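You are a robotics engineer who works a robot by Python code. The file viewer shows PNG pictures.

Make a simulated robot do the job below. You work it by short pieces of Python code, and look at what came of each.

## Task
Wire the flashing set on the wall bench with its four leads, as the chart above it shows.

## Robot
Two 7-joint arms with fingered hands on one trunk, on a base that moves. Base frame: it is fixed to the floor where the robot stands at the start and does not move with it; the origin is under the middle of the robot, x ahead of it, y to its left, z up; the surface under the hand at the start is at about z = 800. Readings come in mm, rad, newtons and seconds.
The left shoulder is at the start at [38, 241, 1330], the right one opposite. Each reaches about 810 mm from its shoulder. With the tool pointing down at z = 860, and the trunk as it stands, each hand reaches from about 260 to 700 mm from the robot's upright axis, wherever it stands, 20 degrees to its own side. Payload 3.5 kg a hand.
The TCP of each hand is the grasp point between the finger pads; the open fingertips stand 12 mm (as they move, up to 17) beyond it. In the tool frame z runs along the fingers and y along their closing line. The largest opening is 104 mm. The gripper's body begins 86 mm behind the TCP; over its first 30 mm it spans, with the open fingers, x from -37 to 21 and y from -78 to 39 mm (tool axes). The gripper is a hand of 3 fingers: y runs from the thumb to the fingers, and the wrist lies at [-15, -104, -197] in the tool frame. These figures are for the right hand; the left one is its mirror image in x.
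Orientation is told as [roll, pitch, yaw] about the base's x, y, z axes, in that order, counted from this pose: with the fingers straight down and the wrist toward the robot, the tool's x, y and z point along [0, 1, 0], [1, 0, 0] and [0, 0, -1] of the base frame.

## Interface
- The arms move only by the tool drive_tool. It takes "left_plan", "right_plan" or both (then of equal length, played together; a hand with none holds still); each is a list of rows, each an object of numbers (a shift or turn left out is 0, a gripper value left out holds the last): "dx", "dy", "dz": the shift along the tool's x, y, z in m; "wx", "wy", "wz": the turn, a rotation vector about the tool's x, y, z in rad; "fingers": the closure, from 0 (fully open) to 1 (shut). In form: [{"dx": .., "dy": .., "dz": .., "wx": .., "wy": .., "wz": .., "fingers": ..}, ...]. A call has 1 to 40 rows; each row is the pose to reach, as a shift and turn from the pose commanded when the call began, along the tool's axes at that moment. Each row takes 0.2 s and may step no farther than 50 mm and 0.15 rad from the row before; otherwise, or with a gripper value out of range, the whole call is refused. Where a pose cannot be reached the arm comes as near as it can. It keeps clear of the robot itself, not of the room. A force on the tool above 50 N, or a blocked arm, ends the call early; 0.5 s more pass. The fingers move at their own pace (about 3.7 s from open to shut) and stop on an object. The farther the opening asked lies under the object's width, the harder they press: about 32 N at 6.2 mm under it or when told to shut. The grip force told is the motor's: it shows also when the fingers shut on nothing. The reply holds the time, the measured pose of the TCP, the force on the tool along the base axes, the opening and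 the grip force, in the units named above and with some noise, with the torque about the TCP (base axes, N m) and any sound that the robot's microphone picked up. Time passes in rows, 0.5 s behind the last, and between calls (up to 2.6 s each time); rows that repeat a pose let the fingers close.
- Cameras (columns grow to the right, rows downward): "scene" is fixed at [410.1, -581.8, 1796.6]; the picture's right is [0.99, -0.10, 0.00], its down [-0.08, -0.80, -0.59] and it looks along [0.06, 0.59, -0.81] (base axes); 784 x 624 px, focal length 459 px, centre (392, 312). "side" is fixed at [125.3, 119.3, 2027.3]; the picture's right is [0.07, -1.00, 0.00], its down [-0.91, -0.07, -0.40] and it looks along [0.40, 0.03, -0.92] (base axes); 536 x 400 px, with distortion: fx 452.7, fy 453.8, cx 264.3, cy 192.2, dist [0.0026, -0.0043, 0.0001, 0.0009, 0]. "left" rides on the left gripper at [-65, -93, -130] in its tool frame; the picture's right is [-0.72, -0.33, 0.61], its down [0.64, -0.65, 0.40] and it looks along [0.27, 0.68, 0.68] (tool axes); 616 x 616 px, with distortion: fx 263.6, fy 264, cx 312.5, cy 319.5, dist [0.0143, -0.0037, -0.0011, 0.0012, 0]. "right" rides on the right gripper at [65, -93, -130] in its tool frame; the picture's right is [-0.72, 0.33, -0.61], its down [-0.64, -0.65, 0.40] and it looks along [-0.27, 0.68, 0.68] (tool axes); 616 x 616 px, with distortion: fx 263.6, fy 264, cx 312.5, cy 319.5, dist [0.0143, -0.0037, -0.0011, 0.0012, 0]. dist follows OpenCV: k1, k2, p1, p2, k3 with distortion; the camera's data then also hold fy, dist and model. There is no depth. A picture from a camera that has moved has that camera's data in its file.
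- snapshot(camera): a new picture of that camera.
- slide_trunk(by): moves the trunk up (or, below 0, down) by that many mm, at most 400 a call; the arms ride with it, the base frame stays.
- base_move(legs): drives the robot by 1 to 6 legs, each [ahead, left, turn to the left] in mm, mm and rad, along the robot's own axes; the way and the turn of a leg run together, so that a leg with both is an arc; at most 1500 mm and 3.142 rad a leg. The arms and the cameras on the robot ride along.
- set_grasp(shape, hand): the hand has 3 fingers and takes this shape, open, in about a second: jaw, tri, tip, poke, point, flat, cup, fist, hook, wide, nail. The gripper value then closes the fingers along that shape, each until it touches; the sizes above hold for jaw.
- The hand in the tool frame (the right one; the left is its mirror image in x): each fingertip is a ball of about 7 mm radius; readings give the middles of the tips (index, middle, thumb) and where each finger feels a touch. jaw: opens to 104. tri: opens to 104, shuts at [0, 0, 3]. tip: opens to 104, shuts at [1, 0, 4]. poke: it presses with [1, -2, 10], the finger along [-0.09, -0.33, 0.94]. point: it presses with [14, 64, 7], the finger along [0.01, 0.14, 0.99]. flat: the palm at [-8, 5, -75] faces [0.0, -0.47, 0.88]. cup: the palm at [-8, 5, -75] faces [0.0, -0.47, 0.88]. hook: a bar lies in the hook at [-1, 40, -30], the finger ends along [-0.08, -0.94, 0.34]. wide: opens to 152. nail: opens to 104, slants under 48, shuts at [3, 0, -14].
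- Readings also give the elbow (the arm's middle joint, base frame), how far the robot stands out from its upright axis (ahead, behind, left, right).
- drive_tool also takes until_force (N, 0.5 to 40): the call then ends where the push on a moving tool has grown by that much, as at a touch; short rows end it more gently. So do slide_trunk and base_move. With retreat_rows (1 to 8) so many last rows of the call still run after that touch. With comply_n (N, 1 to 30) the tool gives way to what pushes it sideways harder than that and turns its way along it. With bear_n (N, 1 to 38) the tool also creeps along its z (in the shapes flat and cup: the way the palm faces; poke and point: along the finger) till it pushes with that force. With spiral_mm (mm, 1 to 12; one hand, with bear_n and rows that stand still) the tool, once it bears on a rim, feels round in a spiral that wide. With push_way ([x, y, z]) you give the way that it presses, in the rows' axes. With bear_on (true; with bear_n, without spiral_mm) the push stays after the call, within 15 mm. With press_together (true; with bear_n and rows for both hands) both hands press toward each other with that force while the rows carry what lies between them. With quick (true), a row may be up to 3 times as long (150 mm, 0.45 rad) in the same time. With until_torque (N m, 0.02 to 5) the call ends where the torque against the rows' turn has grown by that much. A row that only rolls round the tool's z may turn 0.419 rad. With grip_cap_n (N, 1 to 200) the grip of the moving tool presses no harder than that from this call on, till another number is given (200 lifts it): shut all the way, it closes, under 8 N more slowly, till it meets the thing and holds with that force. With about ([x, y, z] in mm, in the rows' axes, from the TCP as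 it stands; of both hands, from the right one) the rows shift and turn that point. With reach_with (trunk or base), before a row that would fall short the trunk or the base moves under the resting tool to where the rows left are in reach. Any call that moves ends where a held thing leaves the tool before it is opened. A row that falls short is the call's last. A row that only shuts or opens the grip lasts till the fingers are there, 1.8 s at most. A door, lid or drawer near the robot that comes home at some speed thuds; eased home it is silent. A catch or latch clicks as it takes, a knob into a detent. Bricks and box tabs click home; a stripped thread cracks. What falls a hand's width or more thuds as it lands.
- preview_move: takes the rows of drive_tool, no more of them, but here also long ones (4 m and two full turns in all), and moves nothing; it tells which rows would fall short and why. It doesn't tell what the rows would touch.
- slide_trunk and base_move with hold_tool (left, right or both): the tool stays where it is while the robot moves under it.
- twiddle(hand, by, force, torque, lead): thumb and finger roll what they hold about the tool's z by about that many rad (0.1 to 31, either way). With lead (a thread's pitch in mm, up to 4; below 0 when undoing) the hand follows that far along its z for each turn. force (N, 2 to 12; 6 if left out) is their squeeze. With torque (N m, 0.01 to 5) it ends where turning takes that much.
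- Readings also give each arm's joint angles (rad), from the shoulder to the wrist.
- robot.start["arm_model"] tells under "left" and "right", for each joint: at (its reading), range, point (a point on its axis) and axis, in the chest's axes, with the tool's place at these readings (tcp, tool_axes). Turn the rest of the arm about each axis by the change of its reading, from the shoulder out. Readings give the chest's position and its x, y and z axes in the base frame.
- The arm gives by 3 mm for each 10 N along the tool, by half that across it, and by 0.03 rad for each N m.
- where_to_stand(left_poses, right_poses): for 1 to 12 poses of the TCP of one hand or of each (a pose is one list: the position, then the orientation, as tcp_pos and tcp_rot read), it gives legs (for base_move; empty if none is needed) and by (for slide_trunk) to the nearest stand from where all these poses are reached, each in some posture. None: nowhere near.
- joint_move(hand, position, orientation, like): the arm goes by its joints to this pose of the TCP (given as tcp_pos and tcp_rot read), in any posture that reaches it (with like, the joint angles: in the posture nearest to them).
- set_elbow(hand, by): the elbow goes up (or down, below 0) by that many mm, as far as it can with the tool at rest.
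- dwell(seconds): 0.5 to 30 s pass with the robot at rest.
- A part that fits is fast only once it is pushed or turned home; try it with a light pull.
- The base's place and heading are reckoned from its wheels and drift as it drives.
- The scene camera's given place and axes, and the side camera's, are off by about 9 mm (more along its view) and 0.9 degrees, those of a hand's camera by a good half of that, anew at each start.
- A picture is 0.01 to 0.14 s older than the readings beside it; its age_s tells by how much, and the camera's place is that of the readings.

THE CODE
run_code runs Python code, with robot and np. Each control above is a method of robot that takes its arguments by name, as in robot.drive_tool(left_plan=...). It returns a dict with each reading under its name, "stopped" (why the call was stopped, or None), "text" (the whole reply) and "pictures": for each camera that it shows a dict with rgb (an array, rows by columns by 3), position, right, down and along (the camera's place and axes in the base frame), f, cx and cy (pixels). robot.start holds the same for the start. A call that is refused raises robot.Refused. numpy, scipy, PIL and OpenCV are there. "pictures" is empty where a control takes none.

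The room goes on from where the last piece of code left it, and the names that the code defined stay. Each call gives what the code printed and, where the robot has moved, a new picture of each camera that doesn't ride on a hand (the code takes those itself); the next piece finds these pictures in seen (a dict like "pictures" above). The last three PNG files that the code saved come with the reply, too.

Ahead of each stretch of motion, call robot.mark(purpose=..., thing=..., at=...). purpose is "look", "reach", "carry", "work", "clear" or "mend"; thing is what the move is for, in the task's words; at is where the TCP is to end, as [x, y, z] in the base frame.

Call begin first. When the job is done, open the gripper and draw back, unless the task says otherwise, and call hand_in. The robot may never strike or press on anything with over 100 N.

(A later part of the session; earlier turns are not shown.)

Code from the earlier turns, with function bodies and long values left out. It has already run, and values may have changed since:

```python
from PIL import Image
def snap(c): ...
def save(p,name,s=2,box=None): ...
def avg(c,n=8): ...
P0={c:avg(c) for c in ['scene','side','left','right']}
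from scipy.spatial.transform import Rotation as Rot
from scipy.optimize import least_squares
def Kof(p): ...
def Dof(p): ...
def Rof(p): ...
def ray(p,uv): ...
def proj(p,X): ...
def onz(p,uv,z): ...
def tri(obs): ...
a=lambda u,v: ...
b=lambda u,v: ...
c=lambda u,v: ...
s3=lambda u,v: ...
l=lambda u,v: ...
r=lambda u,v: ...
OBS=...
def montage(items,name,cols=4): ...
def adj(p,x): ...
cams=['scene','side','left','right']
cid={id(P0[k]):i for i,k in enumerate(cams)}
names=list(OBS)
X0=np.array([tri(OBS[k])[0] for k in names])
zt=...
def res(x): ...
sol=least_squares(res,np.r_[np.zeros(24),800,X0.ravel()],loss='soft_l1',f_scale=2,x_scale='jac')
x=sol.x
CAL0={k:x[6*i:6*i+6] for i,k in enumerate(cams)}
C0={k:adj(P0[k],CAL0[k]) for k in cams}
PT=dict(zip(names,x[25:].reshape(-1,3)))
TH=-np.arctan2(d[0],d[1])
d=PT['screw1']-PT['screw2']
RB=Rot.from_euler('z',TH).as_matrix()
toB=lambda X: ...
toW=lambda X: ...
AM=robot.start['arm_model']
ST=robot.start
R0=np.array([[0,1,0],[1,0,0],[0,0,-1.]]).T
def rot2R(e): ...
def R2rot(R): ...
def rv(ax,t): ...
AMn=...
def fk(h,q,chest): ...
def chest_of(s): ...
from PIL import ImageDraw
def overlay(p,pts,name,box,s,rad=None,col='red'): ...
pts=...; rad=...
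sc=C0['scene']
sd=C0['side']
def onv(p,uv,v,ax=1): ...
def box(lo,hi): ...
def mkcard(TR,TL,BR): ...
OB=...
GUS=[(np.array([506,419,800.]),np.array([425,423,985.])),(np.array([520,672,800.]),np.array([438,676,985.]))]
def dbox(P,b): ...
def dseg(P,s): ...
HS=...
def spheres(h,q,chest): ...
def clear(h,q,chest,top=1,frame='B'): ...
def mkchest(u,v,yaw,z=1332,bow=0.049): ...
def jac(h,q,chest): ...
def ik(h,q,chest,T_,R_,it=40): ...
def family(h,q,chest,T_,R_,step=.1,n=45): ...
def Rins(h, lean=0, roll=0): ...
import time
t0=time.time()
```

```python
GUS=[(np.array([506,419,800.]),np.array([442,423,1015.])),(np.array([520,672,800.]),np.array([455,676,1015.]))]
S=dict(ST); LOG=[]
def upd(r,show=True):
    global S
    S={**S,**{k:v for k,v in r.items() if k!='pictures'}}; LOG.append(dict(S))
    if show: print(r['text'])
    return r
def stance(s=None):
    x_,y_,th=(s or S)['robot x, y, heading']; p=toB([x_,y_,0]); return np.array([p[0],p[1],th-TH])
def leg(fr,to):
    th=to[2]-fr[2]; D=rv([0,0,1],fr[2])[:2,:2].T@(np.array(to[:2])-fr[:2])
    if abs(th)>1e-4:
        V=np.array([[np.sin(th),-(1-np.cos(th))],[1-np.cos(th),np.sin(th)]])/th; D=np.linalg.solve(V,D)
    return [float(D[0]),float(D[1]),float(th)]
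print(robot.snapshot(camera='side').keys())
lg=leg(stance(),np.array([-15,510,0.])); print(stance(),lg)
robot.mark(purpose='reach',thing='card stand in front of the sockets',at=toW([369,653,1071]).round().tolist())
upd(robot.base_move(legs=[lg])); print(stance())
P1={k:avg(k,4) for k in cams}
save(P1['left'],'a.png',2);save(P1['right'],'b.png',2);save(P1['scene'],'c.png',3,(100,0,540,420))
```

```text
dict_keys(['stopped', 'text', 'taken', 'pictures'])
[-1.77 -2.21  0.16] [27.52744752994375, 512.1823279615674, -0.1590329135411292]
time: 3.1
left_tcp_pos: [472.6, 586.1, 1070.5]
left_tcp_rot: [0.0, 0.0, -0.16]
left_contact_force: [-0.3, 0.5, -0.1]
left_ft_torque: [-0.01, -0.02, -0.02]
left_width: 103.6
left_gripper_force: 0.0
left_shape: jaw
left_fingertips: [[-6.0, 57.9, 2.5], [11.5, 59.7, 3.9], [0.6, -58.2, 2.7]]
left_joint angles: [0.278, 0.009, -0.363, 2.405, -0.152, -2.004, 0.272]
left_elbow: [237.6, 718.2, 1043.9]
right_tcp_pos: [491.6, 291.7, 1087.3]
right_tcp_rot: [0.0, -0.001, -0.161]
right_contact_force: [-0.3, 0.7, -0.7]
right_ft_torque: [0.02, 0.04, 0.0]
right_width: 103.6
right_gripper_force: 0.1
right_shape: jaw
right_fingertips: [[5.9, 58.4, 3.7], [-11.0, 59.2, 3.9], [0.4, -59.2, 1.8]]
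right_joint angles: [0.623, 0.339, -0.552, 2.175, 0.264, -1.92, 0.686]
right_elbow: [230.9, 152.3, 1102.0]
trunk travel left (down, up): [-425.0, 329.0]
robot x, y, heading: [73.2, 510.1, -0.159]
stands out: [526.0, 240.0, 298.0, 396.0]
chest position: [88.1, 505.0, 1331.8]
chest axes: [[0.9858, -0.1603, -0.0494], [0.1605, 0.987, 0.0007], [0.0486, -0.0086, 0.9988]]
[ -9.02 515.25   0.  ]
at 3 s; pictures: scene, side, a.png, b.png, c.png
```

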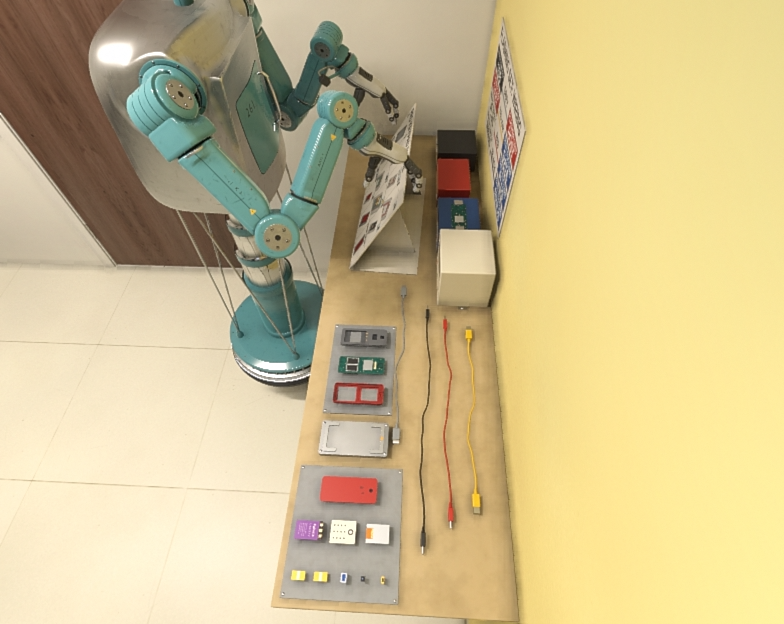

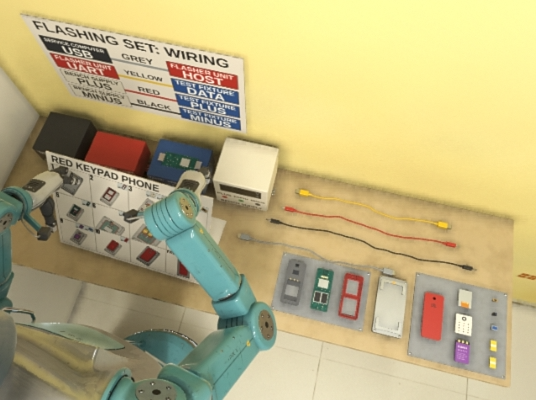

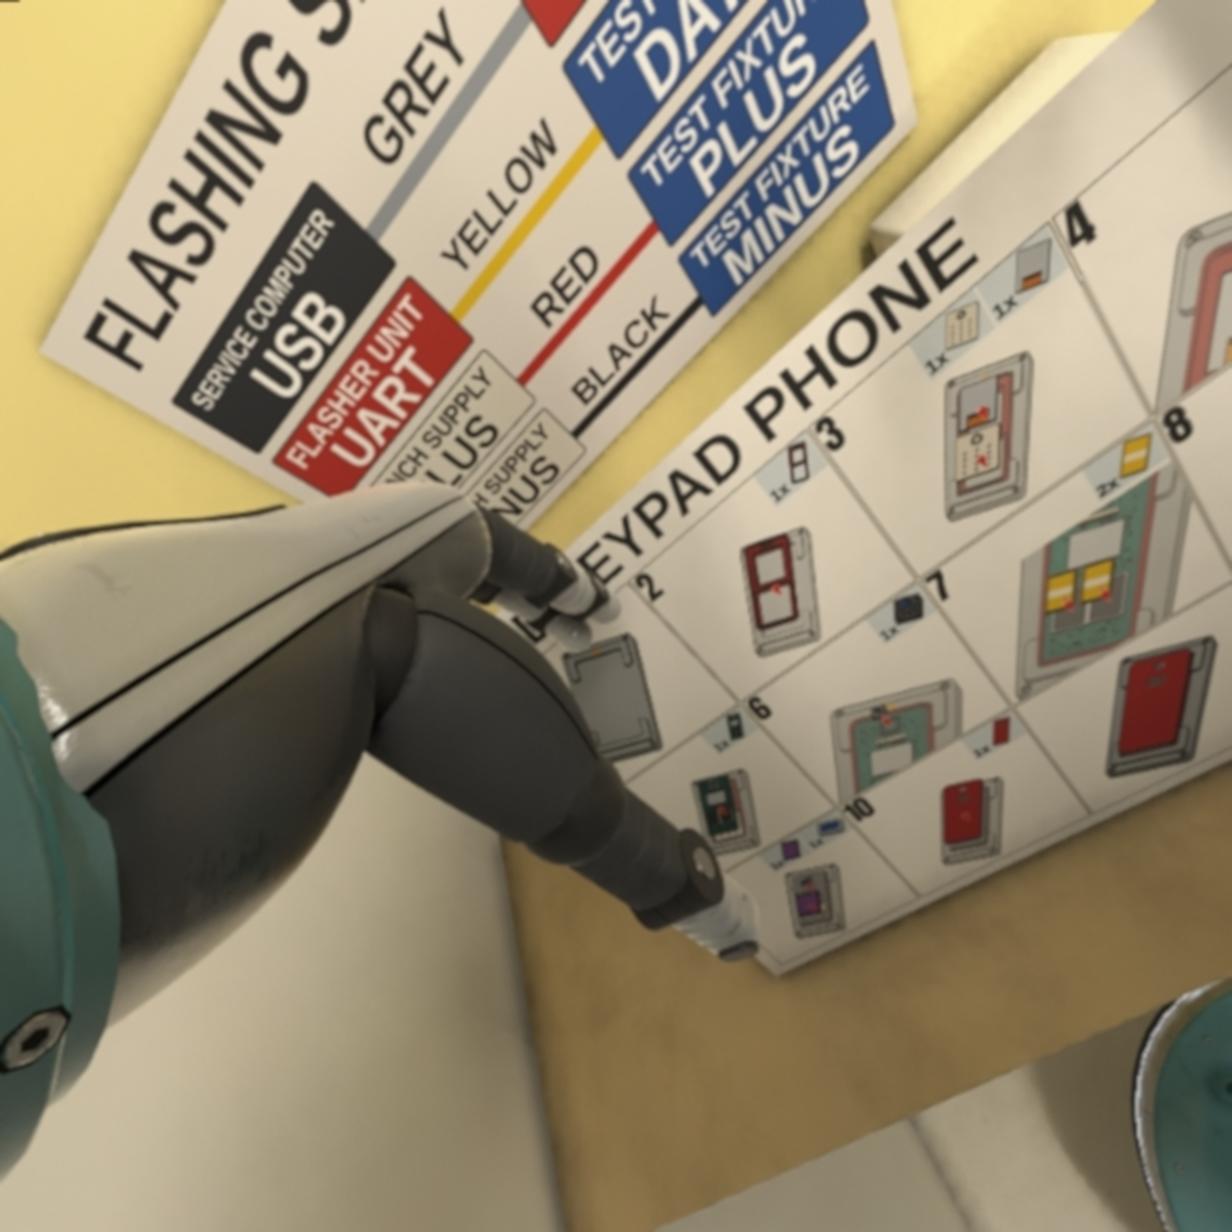

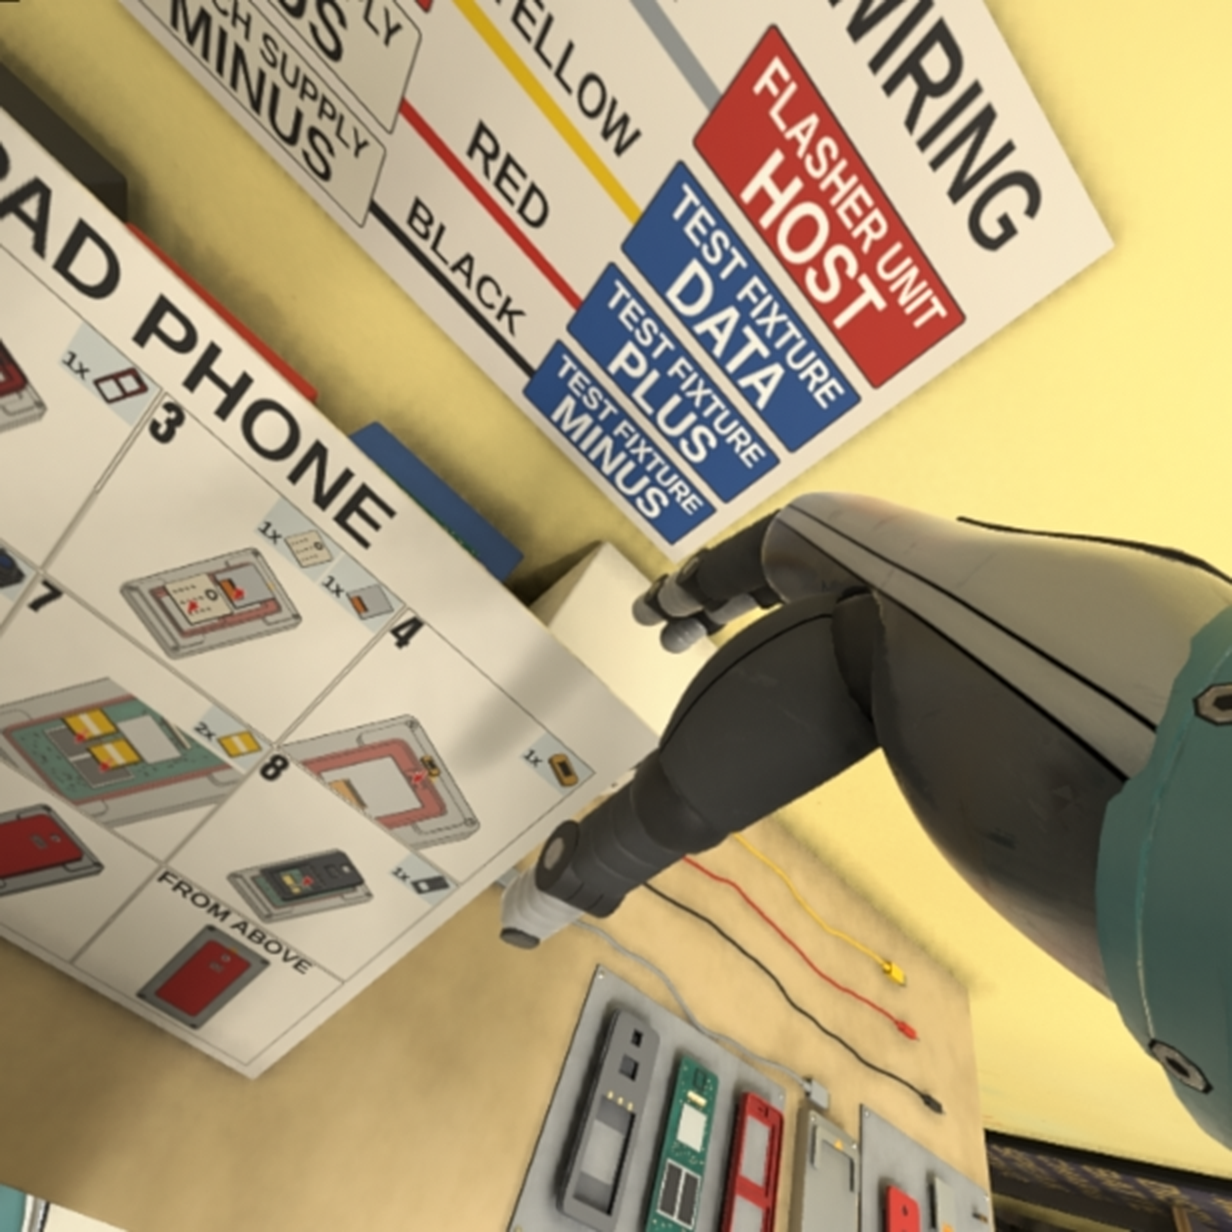

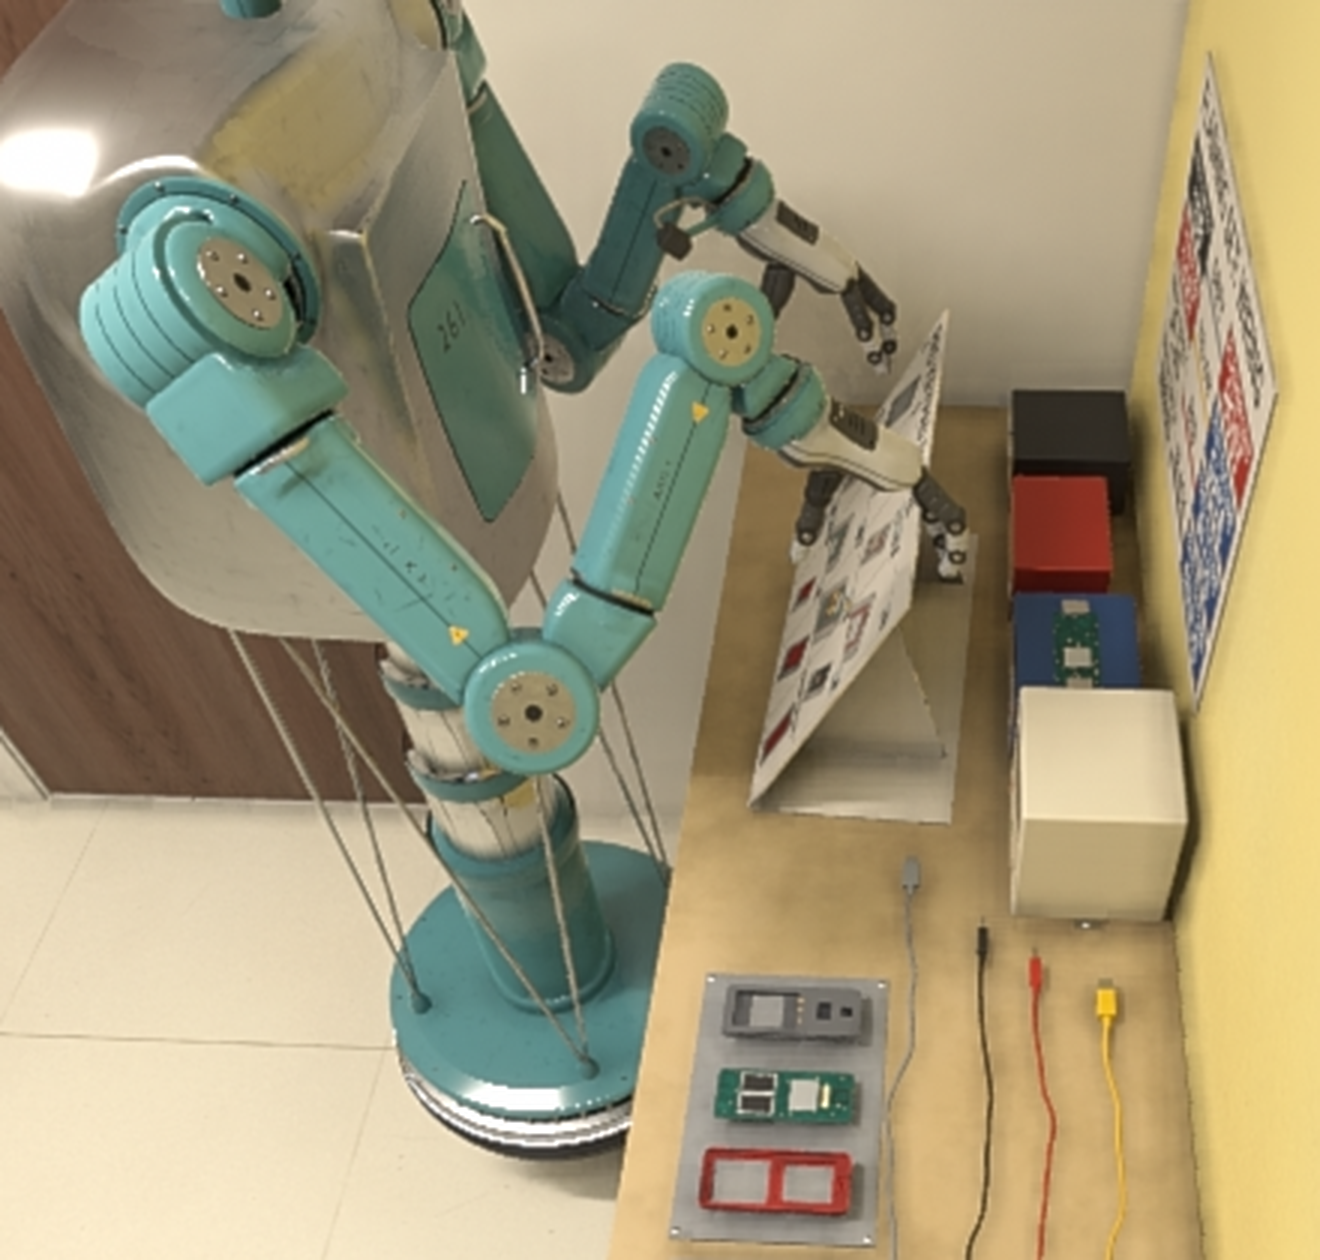

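```python
HANDS=['left','right']
# nominal camera mounts from readings
def tcpW(h,s=None):
    s=s or S; return np.array(s[h+'_tcp_pos'],float),rot2R(s[h+'_tcp_rot'])
MNT={}
for h in HANDS:
    ts=[];Rs=[]
    for s,p in ((ST,P0[h]),(S,P1[h])):
        T,R=tcpW(h,s); ts.append((p['position']-T)@R); Rs.append(Rof(p)@R)
    print(h,ts,'\n',np.round(Rs,4).tolist())
    MNT[h]=(np.array([65 if h=='right' else -65,-93,-130.]),Rot.from_matrix(np.array(Rs)).mean().as_matrix())
ps=[snap('left') for _ in range(4)];print([p['position'] for p in ps],[p['along'].tolist() for p in ps])
# calibrated mounts (first guess)
EXT={}
for h in HANDS:
    Rt=Rof(P0[h]).T@MNT[h][1]
    EXT[h]=np.r_[CAL0[h][:3]@Rt,CAL0[h][3:]@Rt]
def toolpose(h,p):
    R=Rof(p).T@MNT[h][1]; return p['position']-R@MNT[h][0],R
def camB(name,p,ext=None,odo=None):
    if name in ('scene','side'):
        q=adj(p,CAL0[name] if ext is None else ext); pos=toB(q['position']); R=Rof(q)@RB
    else:
        e=EXT[name] if ext is None else ext
        T,Rt=toolpose(name,p); pos=toB(T+Rt@(MNT[name][0]+e[:3])); R=MNT[name][1]@Rot.from_rotvec(e[3:6]).as_matrix().T@Rt.T@RB
    q=dict(p);q['position']=pos;q['right'],q['down'],q['along']=R;return q
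cl=camB('left',P1['left']);cr=camB('right',P1['right'])
print('BL',onz(cl,np.array([778,976])/2-.5,801.5),'BR',onz(cr,np.array([251,1079])/2-.5,801.5),'screw1',onz(cr,np.array([600,972])/2-.5,803))
```

```text
left [array([ -66.04,  -93.6 , -129.34]), array([ -64.54,  -93.01, -129.2 ])] 
 [[[-0.7179, -0.3261, 0.6151], [0.6422, -0.6514, 0.4042], [0.2688, 0.6851, 0.677]], [[-0.7186, -0.3265, 0.614], [0.6411, -0.6531, 0.4031], [0.2694, 0.6833, 0.6786]]]
right [array([  65.79,  -93.83, -129.5 ]), array([  65.83,  -92.93, -128.59])] 
 [[[-0.7187, 0.3267, -0.6138], [-0.6411, -0.6531, 0.4031], [-0.2692, 0.6832, 0.6789]], [[-0.719, 0.3271, -0.6133], [-0.6407, -0.654, 0.4023], [-0.2694, 0.6822, 0.6797]]]
[array([ 370.5,  537.2, 1199.7]), array([ 370.5,  537.2, 1199.7]), array([ 370.5,  537.2, 1199.7]), array([ 370.5,  537.2, 1199.7])] [[0.7175, 0.1571, -0.6787], [0.7175, 0.1571, -0.6787], [0.7175, 0.1571, -0.6787], [0.7175, 0.1571, -0.6787]]
BL [344.95 761.88 801.5 ] BR [319.28 341.79 801.5 ] screw1 [456.13 148.71 803.  ]
at 3 s; pictures: none, as the robot has not moved
```

```python
from scipy.spatial.transform import Slerp, RotationSpline
from scipy.interpolate import PchipInterpolator
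for h in HANDS: MNT[h]=(np.array([65.4 if h=='right' else -65.4,-93.3,-129.6]),MNT[h][1])
def pose(h,s=None):
    T,R=tcpW(h,s); return toB(T),RB.T@R
def chestB(s=None):
    t,R=chest_of(s or S); return toB(t),RB.T@R
WID={'left':104,'right':104}
def spheres(h,q,chest):
    T,R,J,A=fk(h,q,chest); m=np.array([1 if h=='right' else -1,1,1]); w=WID[h]
    N=[];P=[];r_=[]
    for t in (0.3,0.55,0.8): N.append('upper');P.append(J[1]+(J[3]-J[1])*t);r_.append(55)
    N.append('elbow');P.append(J[3]);r_.append(58)
    for t in np.linspace(0,.88,10): N.append('fore');P.append(J[4]+(J[5]-J[4])*t);r_.append(42)
    N.append('wrist');P.append(J[5]);r_.append(46)
    for n,p,rr in HS[:8]+[('fing',[0,24+.3*w,-36],17),('thumb',[2,-22-.3*w,-30],12),('tip',[-2,7+w/2,-4],10),('ttip',[0,-8-w/2,0],8)]: N.append(n);P.append(T+R@(m*p));r_.append(rr)
    return N,np.array(P),np.array(r_)
def ang(R1,R2): return Rot.from_matrix(R1.T@R2).magnitude()
def path(wps,start=None,step=32,astep=.11,ease=True,nmin=2):
    # wps: {hand:[(pos,R),...]} in the bench frame; same number of waypoints for each hand
    W={h:[(start[h] if start else pose(h))]+[(np.array(p,float),R) for p,R in w] for h,w in wps.items()}
    n=len(next(iter(W.values())))
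    seg=[max(max(np.linalg.norm(w[i+1][0]-w[i][0])/step,ang(w[i][1],w[i+1][1])/astep,1e-3) for w in W.values()) for i in range(n-1)]
    t=np.r_[0,np.cumsum(seg)]; N=max(nmin,int(np.ceil(t[-1]))+(2 if ease and t[-1]>1.5 else 0))
    vel=np.ones(N)
    if ease and N>=4: vel[0]=.35;vel[1]=.75;vel[-1]=.3;vel[-2]=.7
    s=np.clip(np.cumsum(vel)/vel.sum()*t[-1],0,t[-1]); out={}
    for h,w in W.items():
        pp=PchipInterpolator(t,np.array([x[0] for x in w]))(s); RR=Slerp(t,Rot.from_matrix(np.array([x[1] for x in w])))(s).as_matrix()
        out[h]=list(zip(pp,RR))
    return out
def rows(h,poses,fingers=None,ref=None):
    T,R=ref or pose(h); out=[]
    for i,(p,Rp) in enumerate(poses):
        d=(p-T)@R/1000; w=Rot.from_matrix(R.T@Rp).as_rotvec()
        row=dict(dx=float(d[0]),dy=float(d[1]),dz=float(d[2]),wx=float(w[0]),wy=float(w[1]),wz=float(w[2]))
        if fingers is not None: row['fingers']=float(fingers if np.isscalar(fingers) else fingers[i])
        out.append(row)
    return out
def sim(pl,q0=None,chest=None,verbose=False,skip=()):
    Q={};chest=chest or chestB()
    for h,ps in pl.items():
        q=np.array(q0[h] if q0 else S[h+'_joint angles']);Q[h]=[];worst={};bad=0
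        for i,(p,R) in enumerate(ps):
            q,ok=ik(h,q,chest,p,R);Q[h].append(q);bad+=not ok
            cl=clear(h,q,chest,12)
            for d,k,n in cl:
                if k not in skip and (k not in worst or d<worst[k][0]): worst[k]=(float(d),k,n,i)
            if verbose: print(h,i,ok,q,cl[0])
        print(h,len(ps),'rows, unreached',bad,'end q',q,'elbow',fk(h,q,chest)[2][3].round(),sorted(worst.values())[:4])
    n=len(next(iter(Q.values())));dm=1e9
    for i in range(n):
        sp=[spheres(h,Q[h][i] if h in Q else (q0[h] if q0 and h in q0 else S[h+'_joint angles']),chest) for h in HANDS]
        dm=min(dm,(np.linalg.norm(sp[0][1][:,None]-sp[1][1][None],axis=2)-sp[0][2][:,None]-sp[1][2][None]).min())
    print('arm-arm',round(dm))
    return Q
def brief(hs=HANDS):
    print('t',S['time'],'stopped',S['stopped'],'stance',stance(),'chest z',S['chest position'][2])
    known=('time','left_','right_','trunk','robot x','stands','chest')
    for ln in S['text'].split('\n'):
        if not ln.startswith(known) or 'touch' in ln or 'mean' in ln: print('  |',ln)
    for h in hs:
        T,R=pose(h); print(h,'pos',T,'rpy',np.round(R2rot(R),3).tolist(),'F',toB(S[h+'_contact_force']),'M',toB(S[h+'_ft_torque']),'w',S[h+'_width'],'grip',S[h+'_gripper_force'])
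        print('   q',np.array(S[h+'_joint angles']),'elbow',toB(S[h+'_elbow']).round(),'tips',S[h+'_fingertips'])
def go(pl,fingers=None,show=True,**kw):
    fg=lambda h:fingers.get(h) if isinstance(fingers,dict) else fingers
    r_=robot.drive_tool(**{h+'_plan':rows(h,ps,fg(h)) for h,ps in pl.items()},**kw); upd(r_,False)
    for h in HANDS: WID[h]=S[h+'_width']
    if show: brief(list(pl))
    return r_
def prev(pl): print(robot.preview_move(**{h+'_plan':rows(h,ps) for h,ps in pl.items()})['text'])
def mark(purpose,thing,at): robot.mark(purpose=purpose,thing=thing,at=[float(v) for v in toW(at).round()])
BR=np.array([319.3,343,801.5]);BL=np.array([343,763.5,801.5])
e1=(BL-BR)/np.linalg.norm(BL-BR); e0=np.cross(e1,[0,0,1]); su=e0*.5+np.array([0,0,.866]); nn=e0*.866-np.array([0,0,.5])
def Rcard(h):
    z=((e1 if h=='right' else -e1)*np.sin(.75)-su*np.cos(.75)); z/=np.linalg.norm(z); y=nn/np.linalg.norm(nn); return np.array([np.cross(y,z),y,z]).T
GC={'right':BR+su*110+e1*18,'left':BL+su*110-e1*18}
out={'right':-e1,'left':e1}
def mid(h,f,Rt): return Slerp([0,1],Rot.from_matrix([pose(h)[1],Rt]))(f).as_matrix()
wps={'right':[([425,275,1060],mid('right',.4,Rcard('right'))),(GC['right']+out['right']*50+su*35,Rcard('right'))],
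     'left':[([395,785,1045],mid('left',.4,Rcard('left'))),(GC['left']+out['left']*50+su*35,Rcard('left'))]}
pl=path(wps); Q=sim(pl); prev(pl)
Q2=sim(path({h:[(GC[h],Rcard(h)),(GC[h]-[72,0,0],Rcard(h))] for h in HANDS},start={h:pl[h][-1] for h in HANDS}),{h:Q[h][-1] for h in HANDS},skip=('card',))
```

```text
right 12 rows, unreached 0 end q [ 0.15  0.31  0.07  1.72  0.88 -1.55  0.53] elbow [  83.  178. 1048.] [(23.0, 'card', 'tip', 1), (89.9, 'table', 'tip', 11), (96.4, 'psu', 'fing', 9), (106.8, 'gus', 'tip', 0)]
left 12 rows, unreached 0 end q [ 0.4   0.18  0.42  1.4   0.66 -1.81  0.08] elbow [ 152.  817. 1062.] [(16.0, 'lwall', 'wrist', 11), (23.9, 'card', 'tip', 3), (52.2, 'gus', 'tip', 0), (85.7, 'blk', 'fing', 11)]
arm-arm 155
left hand would fall short: row 2, 3, 4, 5, 6, 7, 8 (row 2: the arm would meet the robot's body; short by 6.0 mm and 0.017 rad; another posture of the arm reaches the last pose; with reach_with the robot looks for a place from which the rows are in reach)
left fingertips at the last pose, as now bent (base frame): [[587.0, 698.0, 900.0], [584.0, 711.0, 889.0], [487.0, 725.0, 955.0]]
right fingertips at the last pose, as now bent (base frame): [[484.0, 237.0, 900.0], [477.0, 227.0, 889.0], [383.0, 254.0, 956.0]]
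left 7 rows, unreached 0 end q [ 0.06  0.03  0.43  1.77  0.67 -1.81  0.1 ] elbow [  57.  773. 1030.] [(26.7, 'lwall', 'wrist', 0), (59.6, 'table', 'tip', 3), (74.1, 'gus', 'tip', 2), (83.4, 'blk', 'fing', 0)]
right 7 rows, unreached 0 end q [-0.16  0.23  0.03  1.98  0.78 -1.44  0.57] elbow [  -7.  202. 1038.] [(59.6, 'table', 'tip', 3), (78.8, 'gus', 'tip', 2), (103.6, 'psu', 'fing', 0), (138.3, 'blue', 'fing', 2)]
arm-arm 369
at 3 s; pictures: scene, side
```

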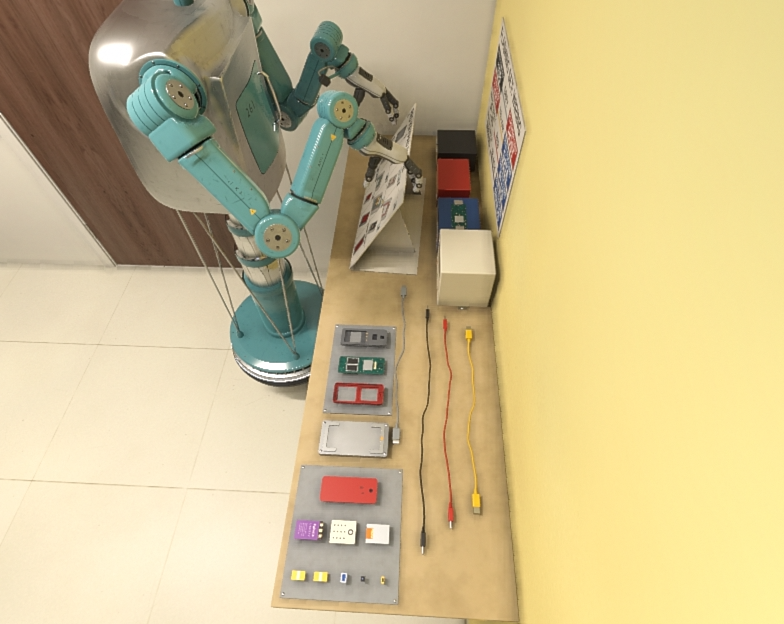

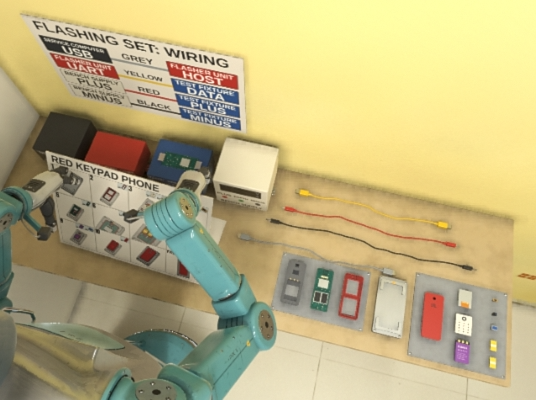

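```python
def Rcard(h):
    t=.75 if h=='right' else .65
    z=((e1 if h=='right' else -e1)*np.sin(t)-su*np.cos(t)); z/=np.linalg.norm(z); y=nn/np.linalg.norm(nn); return np.array([np.cross(y,z),y,z]).T
GC={'right':BR+su*110+e1*15,'left':BL+su*110-e1*14}
for f1,f2 in ((0,.35),(0,.2),(.05,.5)):
    wps={'right':[([432,310,1085],mid('right',.15,Rcard('right'))),([415,280,1020],mid('right',.55,Rcard('right'))),(GC['right']+out['right']*40+su*30,Rcard('right'))],
     'left':[([392,730,1055],mid('left',f1,Rcard('left'))),([402,790,1015],mid('left',f2,Rcard('left'))),(GC['left']+out['left']*35+su*30,Rcard('left'))]}
    pl=path(wps); Q=sim(pl); prev(pl)
pl2=path({h:[(GC[h],Rcard(h)),(GC[h]-[80,0,0],Rcard(h))] for h in HANDS},start={h:pl[h][-1] for h in HANDS})
prev({h:pl[h]+pl2[h] for h in HANDS})
for h in HANDS:
    q,ok=ik(h,Q[h][-1],chestB(),GC[h],Rcard(h)); print(clear(h,q,chestB(),3))
```

```text
right 13 rows, unreached 0 end q [ 0.14  0.31  0.05  1.73  0.87 -1.52  0.54] elbow [  80.  179. 1047.] [(24.5, 'card', 'tip', 1), (85.6, 'table', 'tip', 12), (96.0, 'psu', 'fing', 9), (106.1, 'gus', 'tip', 0)]
left 13 rows, unreached 0 end q [ 0.39  0.13  0.39  1.47  0.56 -1.83  0.05] elbow [ 151.  803. 1059.] [(10.8, 'card', 'tip', 4), (41.4, 'lwall', 'wrist', 12), (48.1, 'gus', 'tip', 1), (85.9, 'table', 'tip', 12)]
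arm-arm 149
every row is in reach
left fingertips at the last pose, as now bent (base frame): [[581.0, 688.0, 895.0], [580.0, 702.0, 885.0], [482.0, 715.0, 951.0]]
right fingertips at the last pose, as now bent (base frame): [[483.0, 244.0, 896.0], [476.0, 234.0, 884.0], [382.0, 262.0, 951.0]]
right 14 rows, unreached 0 end q [ 0.14  0.31  0.05  1.73  0.87 -1.52  0.54] elbow [  80.  179. 1047.] [(24.4, 'card', 'tip', 1), (85.6, 'table', 'tip', 13), (96.4, 'psu', 'fing', 9), (106.2, 'gus', 'tip', 0)]
left 14 rows, unreached 0 end q [ 0.38  0.14  0.37  1.47  0.58 -1.82  0.06] elbow [ 150.  806. 1059.] [(11.5, 'card', 'tip', 4), (41.4, 'lwall', 'wrist', 13), (48.2, 'gus', 'tip', 1), (85.9, 'table', 'tip', 13)]
arm-arm 149
every row is in reach
left fingertips at the last pose, as now bent (base frame): [[581.0, 688.0, 895.0], [580.0, 702.0, 885.0], [482.0, 715.0, 951.0]]
right fingertips at the last pose, as now bent (base frame): [[483.0, 244.0, 896.0], [476.0, 234.0, 884.0], [382.0, 262.0, 951.0]]
right 12 rows, unreached 0 end q [ 0.14  0.31  0.05  1.73  0.87 -1.52  0.54] elbow [  80.  180. 1047.] [(24.5, 'card', 'tip', 1), (85.6, 'table', 'tip', 11), (97.1, 'psu', 'fing', 8), (106.0, 'gus', 'tip', 0)]
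left 12 rows, unreached 0 end q [ 0.4   0.12  0.4   1.47  0.54 -1.83  0.04] elbow [ 153.  799. 1059.] [(10.0, 'card', 'tip', 4), (41.4, 'lwall', 'wrist', 11), (47.5, 'gus', 'tip', 1), (85.9, 'table', 'tip', 11)]
arm-arm 149
every row is in reach
left fingertips at the last pose, as now bent (base frame): [[581.0, 688.0, 895.0], [580.0, 702.0, 885.0], [482.0, 715.0, 951.0]]
right fingertips at the last pose, as now bent (base frame): [[483.0, 244.0, 896.0], [476.0, 234.0, 884.0], [382.0, 262.0, 951.0]]
every row is in reach
left fingertips at the last pose, as now bent (base frame): [[480.0, 670.0, 869.0], [479.0, 684.0, 859.0], [381.0, 697.0, 925.0]]
right fingertips at the last pose, as now bent (base frame): [[398.0, 299.0, 870.0], [390.0, 289.0, 859.0], [297.0, 317.0, 925.0]]
[(np.float64(7.6), 'card', 'palm'), (np.float64(60.0), 'table', 'tip'), (np.float64(75.5), 'lwall', 'wrist')]
[(np.float64(9.1), 'card', 'palm'), (np.float64(59.6), 'table', 'tip'), (np.float64(82.2), 'gus', 'tip')]
at 3 s; pictures: scene, side
```

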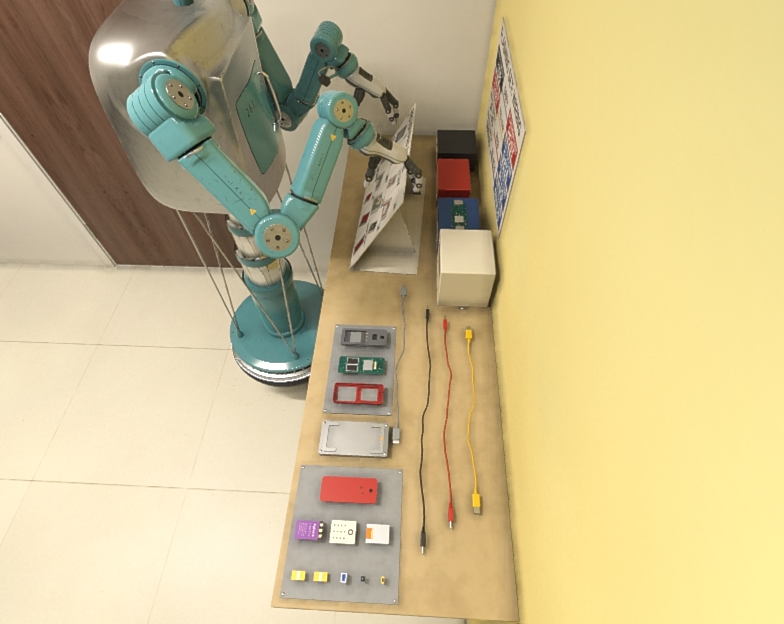

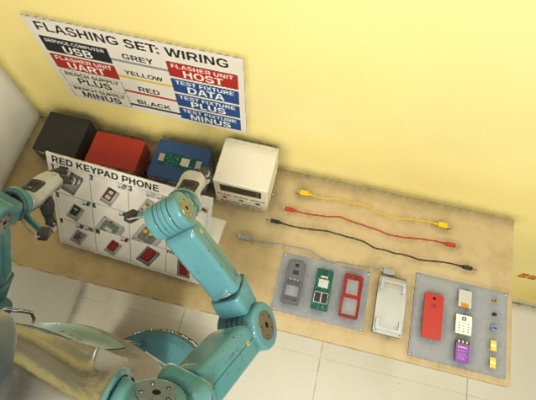

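```python
wps={'right':[([432,310,1085],mid('right',.15,Rcard('right'))),([415,280,1020],mid('right',.55,Rcard('right'))),(GC['right']+out['right']*40+su*30,Rcard('right'))],
     'left':[([385,735,1060],mid('left',0,Rcard('left'))),([394,800,1025],mid('left',.35,Rcard('left'))),(GC['left']+out['left']*35+su*30,Rcard('left'))]}
pl=path(wps); Q=sim(pl); txt=robot.preview_move(**{h+'_plan':rows(h,ps) for h,ps in pl.items()})['text']; print(txt)
FR={'0':P0,'1':P1}; STOP={'0':0,'1':1}; CUR=1; FS={'0':dict(ST),'1':dict(S)}
def grab(name,n=3,cs=cams):
    FR[name]={k:avg(k,n) for k in cs}; STOP[name]=CUR; FS[name]=dict(S); return FR[name]
def both(F,name='a.png',s=1.5):
    im=np.hstack([F['left']['rgb'],F['right']['rgb']]); save(im,name,s)
if txt.startswith('every'):
    mark('reach','card stand in front of the sockets',GC['left'])
    go(pl,.55); F=grab('2'); both(F)
    p1,p2=snap('left'),snap('left'); print(np.abs(p1['rgb'].astype(int)-p2['rgb']).mean())
    for h in HANDS: print(toB(toolpose(h,F[h])[0]),pl[h][-1][0])
```

```text
right 13 rows, unreached 0 end q [ 0.14  0.31  0.05  1.73  0.87 -1.52  0.54] elbow [  80.  179. 1047.] [(24.6, 'card', 'tip', 1), (85.6, 'table', 'tip', 12), (96.0, 'psu', 'fing', 9), (106.0, 'gus', 'tip', 0)]
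left 13 rows, unreached 0 end q [ 0.39  0.12  0.4   1.47  0.55 -1.83  0.04] elbow [ 152.  801. 1059.] [(23.8, 'card', 'tip', 4), (41.4, 'lwall', 'wrist', 12), (51.7, 'gus', 'tip', 1), (85.9, 'table', 'tip', 12)]
arm-arm 149
every row is in reach
left fingertips at the last pose, as now bent (base frame): [[581.0, 688.0, 895.0], [580.0, 702.0, 885.0], [482.0, 715.0, 951.0]]
right fingertips at the last pose, as now bent (base frame): [[483.0, 244.0, 896.0], [476.0, 234.0, 884.0], [382.0, 262.0, 951.0]]
t 6.1 stopped None stance [-13.2  511.63   0.  ] chest z 1331.3
  | left joints allow a turn about the tool's z of: [1.222, -1.92]
  | right joints allow a turn about the tool's z of: [2.269, -1.745]
right pos [386.63 315.74 924.8 ] rpy [0.745, 0.524, -0.058] F [0.1  0.62 0.4 ] M [0.01 0.03 0.  ] w 46.9 grip 0.0
   q [ 0.13  0.37 -0.    1.74  0.92 -1.48  0.59] elbow [  82.  166. 1052.] tips [[5.8, 32.0, 4.3], [-11.5, 30.8, 4.2], [-0.2, -31.3, 3.5]]
left pos [412.96 781.39 923.1 ] rpy [-0.648, 0.52, -0.057] F [-0.68 -0.21  0.5 ] M [-0.    0.02  0.  ] w 47.6 grip 0.1
   q [ 0.33  0.34  0.14  1.47  0.83 -1.68  0.23] elbow [ 132.  859. 1066.] tips [[-5.3, 30.5, 4.3], [11.6, 30.6, 2.9], [0.1, -31.1, 3.8]]
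4.297424910046663
[412.74 782.57 922.21] [414.07 780.53 922.74]
[386.19 316.   922.95] [387.78 314.1  922.74]
at 6 s; pictures: scene, side, a.png
```

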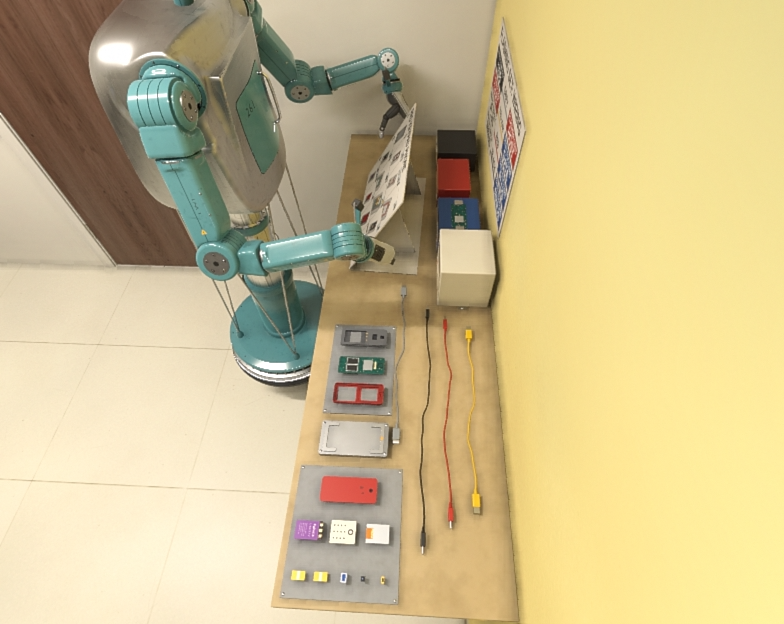

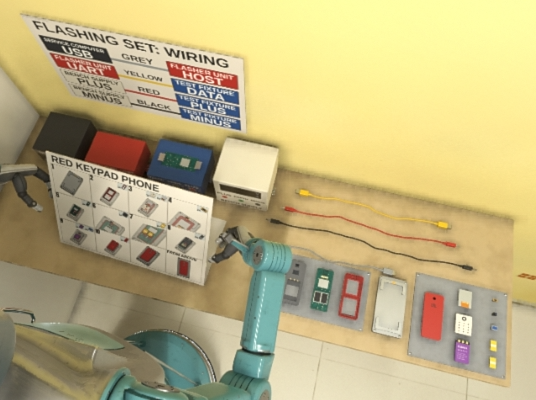

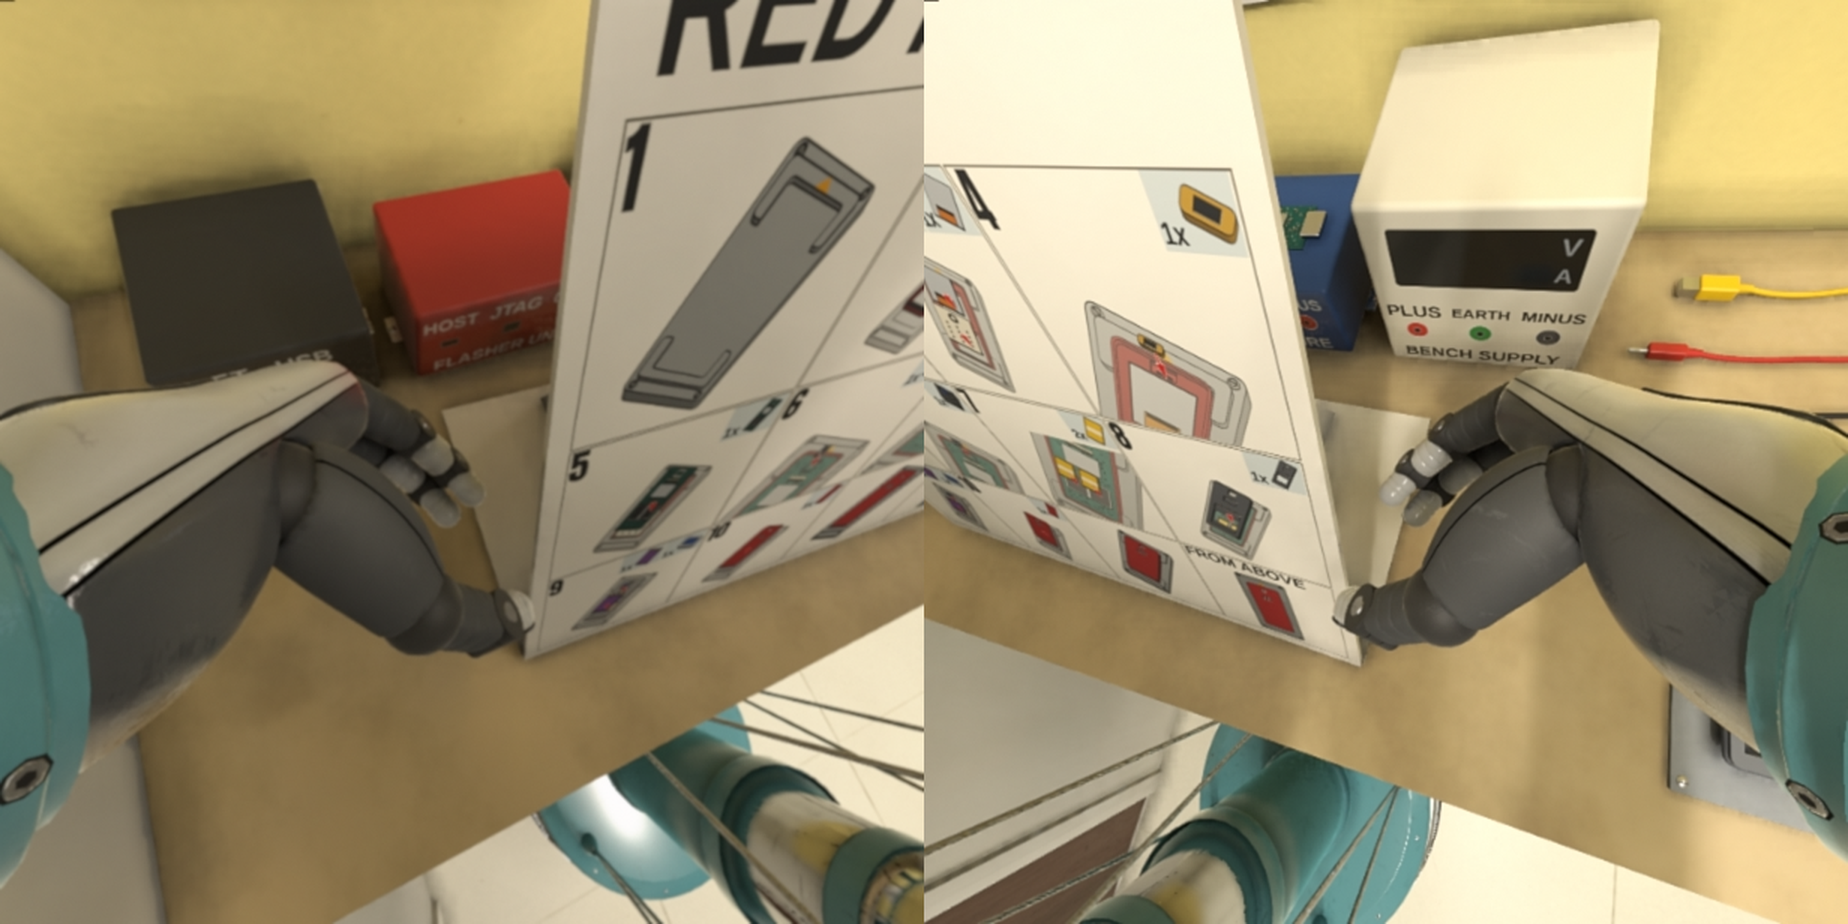

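```python
F=grab('2',10)
cl=camB('left',F['left']);cr=camB('right',F['right'])
def onu(p,uv,u):
    o,d=ray(p,uv); return o+d*(u-o[0])/d[0]
def onpl(p,uv,X,n):
    o,d=ray(p,uv); return o+d*((X-o)@n)/(d@n)
L15=lambda u,v:np.array([u,v])/1.5-.5
R15=lambda u,v:np.array([u-924,v])/1.5-.5
print('BL',onz(cl,L15(525,658),801.5),'BR',onz(cr,R15(1362,665),801.5),'backL',onz(cl,L15(443,409),801),'backR',onz(cr,R15(1429,418),801))
print('tri BL',tri([(cl,L15(525,658)),(camB('left',P1['left']),np.array([778,976])/2-.5)]))
print('tri BR',tri([(cr,R15(1362,665)),(camB('right',P1['right']),np.array([251,1079])/2-.5)]))
for n_,uv in dict(HOST=(450,342),JTAG=(511,327),USBlab=(308,358)).items(): print(n_,onu(cl,L15(*uv),569))
for n_,uv in dict(bPLUS=(1309,323),PLUS=(1417,329),EARTH=(1480,333),MINUS=(1548,337)).items(): print(n_,onu(cr,R15(*uv),569))
i1=overlay(cl,[BL+su*t for t in range(0,300,30)]+[GC['left']],None,(200,100,450,470),3)
i2=overlay(cr,[BR+su*t for t in range(0,300,30)]+[GC['right']],None,(200,100,450,470),3)
Image.fromarray(np.hstack([np.array(i1),np.array(i2)])).save('a.png')
```

```text
BL [344.1  759.31 801.5 ] BR [318.74 340.99 801.5 ] backL [536.42 747.3  801.  ] backR [510.28 330.36 801.  ]
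tri BL (array([344.63, 760.12, 805.2 ]), [array([-0. ,  0.3]), array([ 0. , -0.3])])
tri BR (array([318.85, 341.39, 800.11]), [array([ 0. , -0.4]), array([-0.2,  0.4])])
HOST [569.   731.59 837.45]
JTAG [569.   681.49 835.59]
USBlab [569.   828.96 860.45]
bPLUS [569.   441.7  833.45]
PLUS [569.   347.99 834.24]
EARTH [569.   299.06 833.89]
MINUS [569.   250.25 833.75]
at 6 s; pictures: a.png
```

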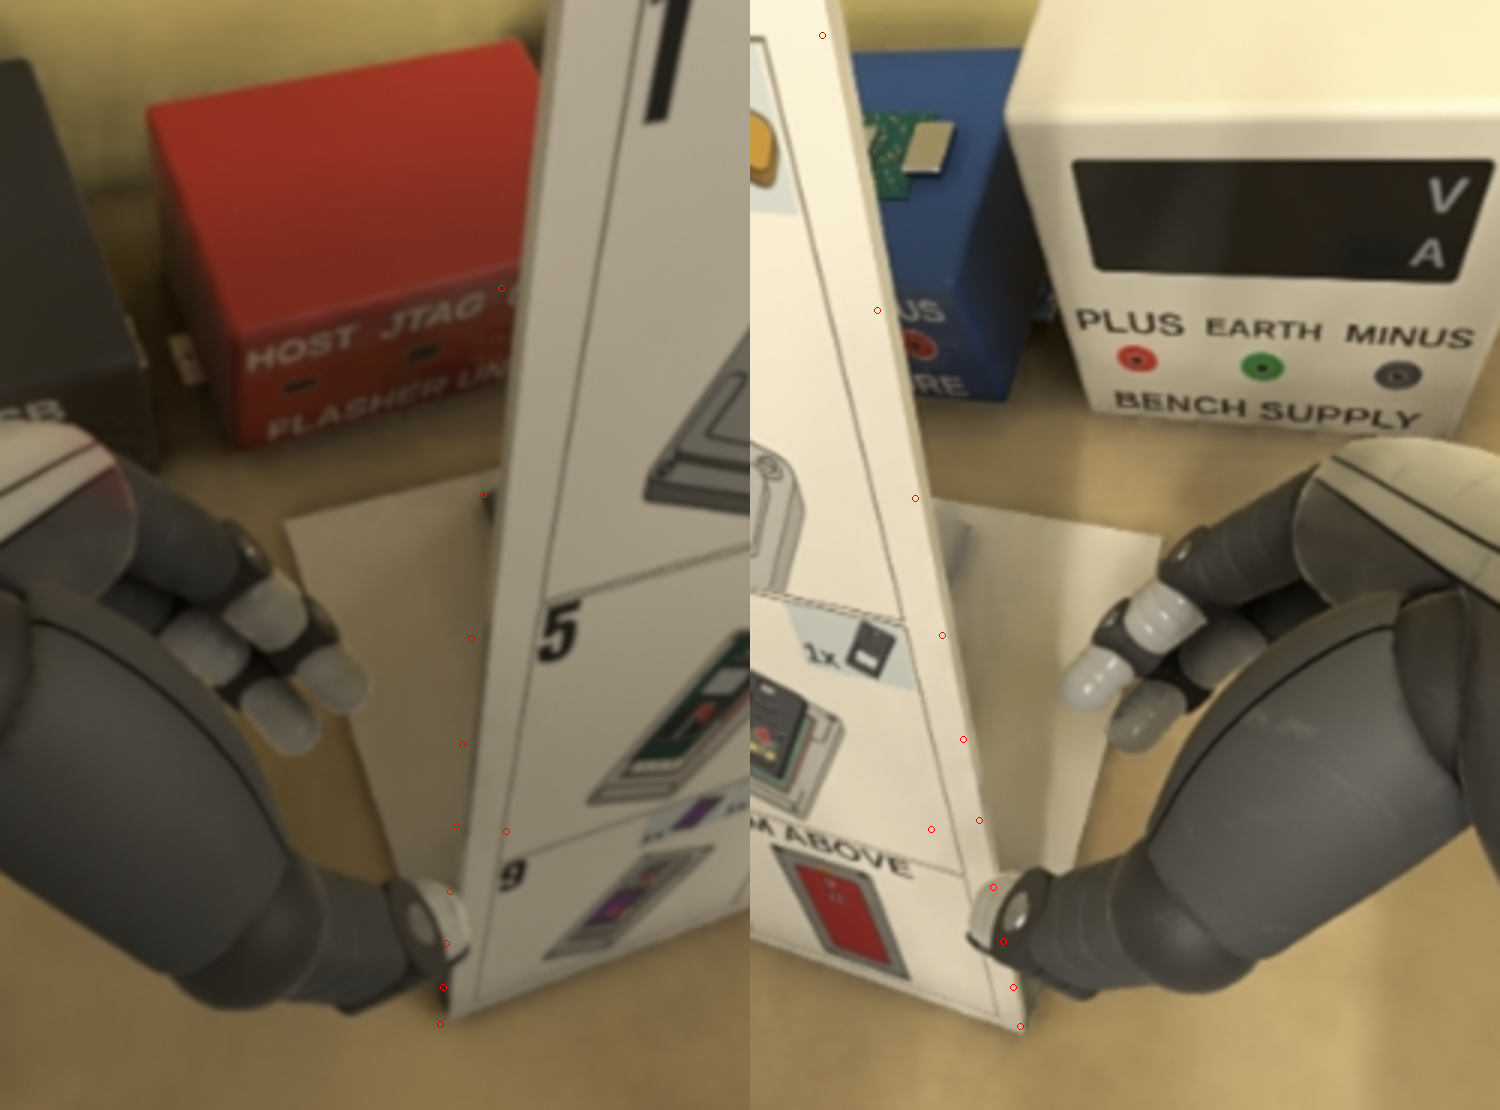

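```python
BR=np.array([319,341,801.]);BL=np.array([344,759.5,801.])
GC={'right':BR+su*110+e1*16+nn*1,'left':BL+su*110-e1*15+nn*1}
pl=path({h:[(GC[h],Rcard(h))] for h in HANDS},step=16)
n=len(pl['left'])
for h in HANDS: pl[h]+=[pl[h][-1]]*2
mark('reach','card stand in front of the sockets',GC['left'])
go(pl,list(np.linspace(.58,.72,n))+[1,1],grip_cap_n=10); F=grab('3'); both(F)
```

```text
t 10.1 stopped None stance [-13.2  511.63   0.  ] chest z 1331.3
  | left_mean force: [-0.77, -0.61, 0.25]
  | left_touch: [[-5.8, -5.2, 3.7], -, [-0.2, -8.1, 3.3]]
  | right_mean force: [-0.63, 0.34, 0.3]
  | right_touch: [[6.6, -2.7, 2.4], [-10.8, -3.7, 2.6], [0.6, -6.2, 1.9]]
  | left joints allow a turn about the tool's z of: [1.222, -2.094]
  | right joints allow a turn about the tool's z of: [2.269, -1.745]
left pos [399.75 740.87 894.9 ] rpy [-0.648, 0.533, -0.056] F [-0.46 -0.28  1.3 ] M [ 0.06 -0.01  0.05] w 0.2 grip 9.6
   q [ 0.26  0.27  0.09  1.51  0.78 -1.61  0.27] elbow [ 116.  838. 1054.] tips [[-5.8, 0.4, 2.8], [11.4, 1.9, 2.6], [-0.1, -13.5, 3.3]]
right pos [375.48 354.06 894.5 ] rpy [0.755, 0.523, -0.053] F [-0.69  0.5   1.4 ] M [0.01 0.03 0.07] w 2.3 grip 9.8
   q [ 0.09  0.29 -0.07  1.73  0.84 -1.39  0.59] elbow [  66.  187. 1040.] tips [[5.7, 2.1, 3.4], [-10.3, 2.5, 2.7], [-0.2, -11.3, 2.4]]
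at 10 s; pictures: scene, side, a.png
```

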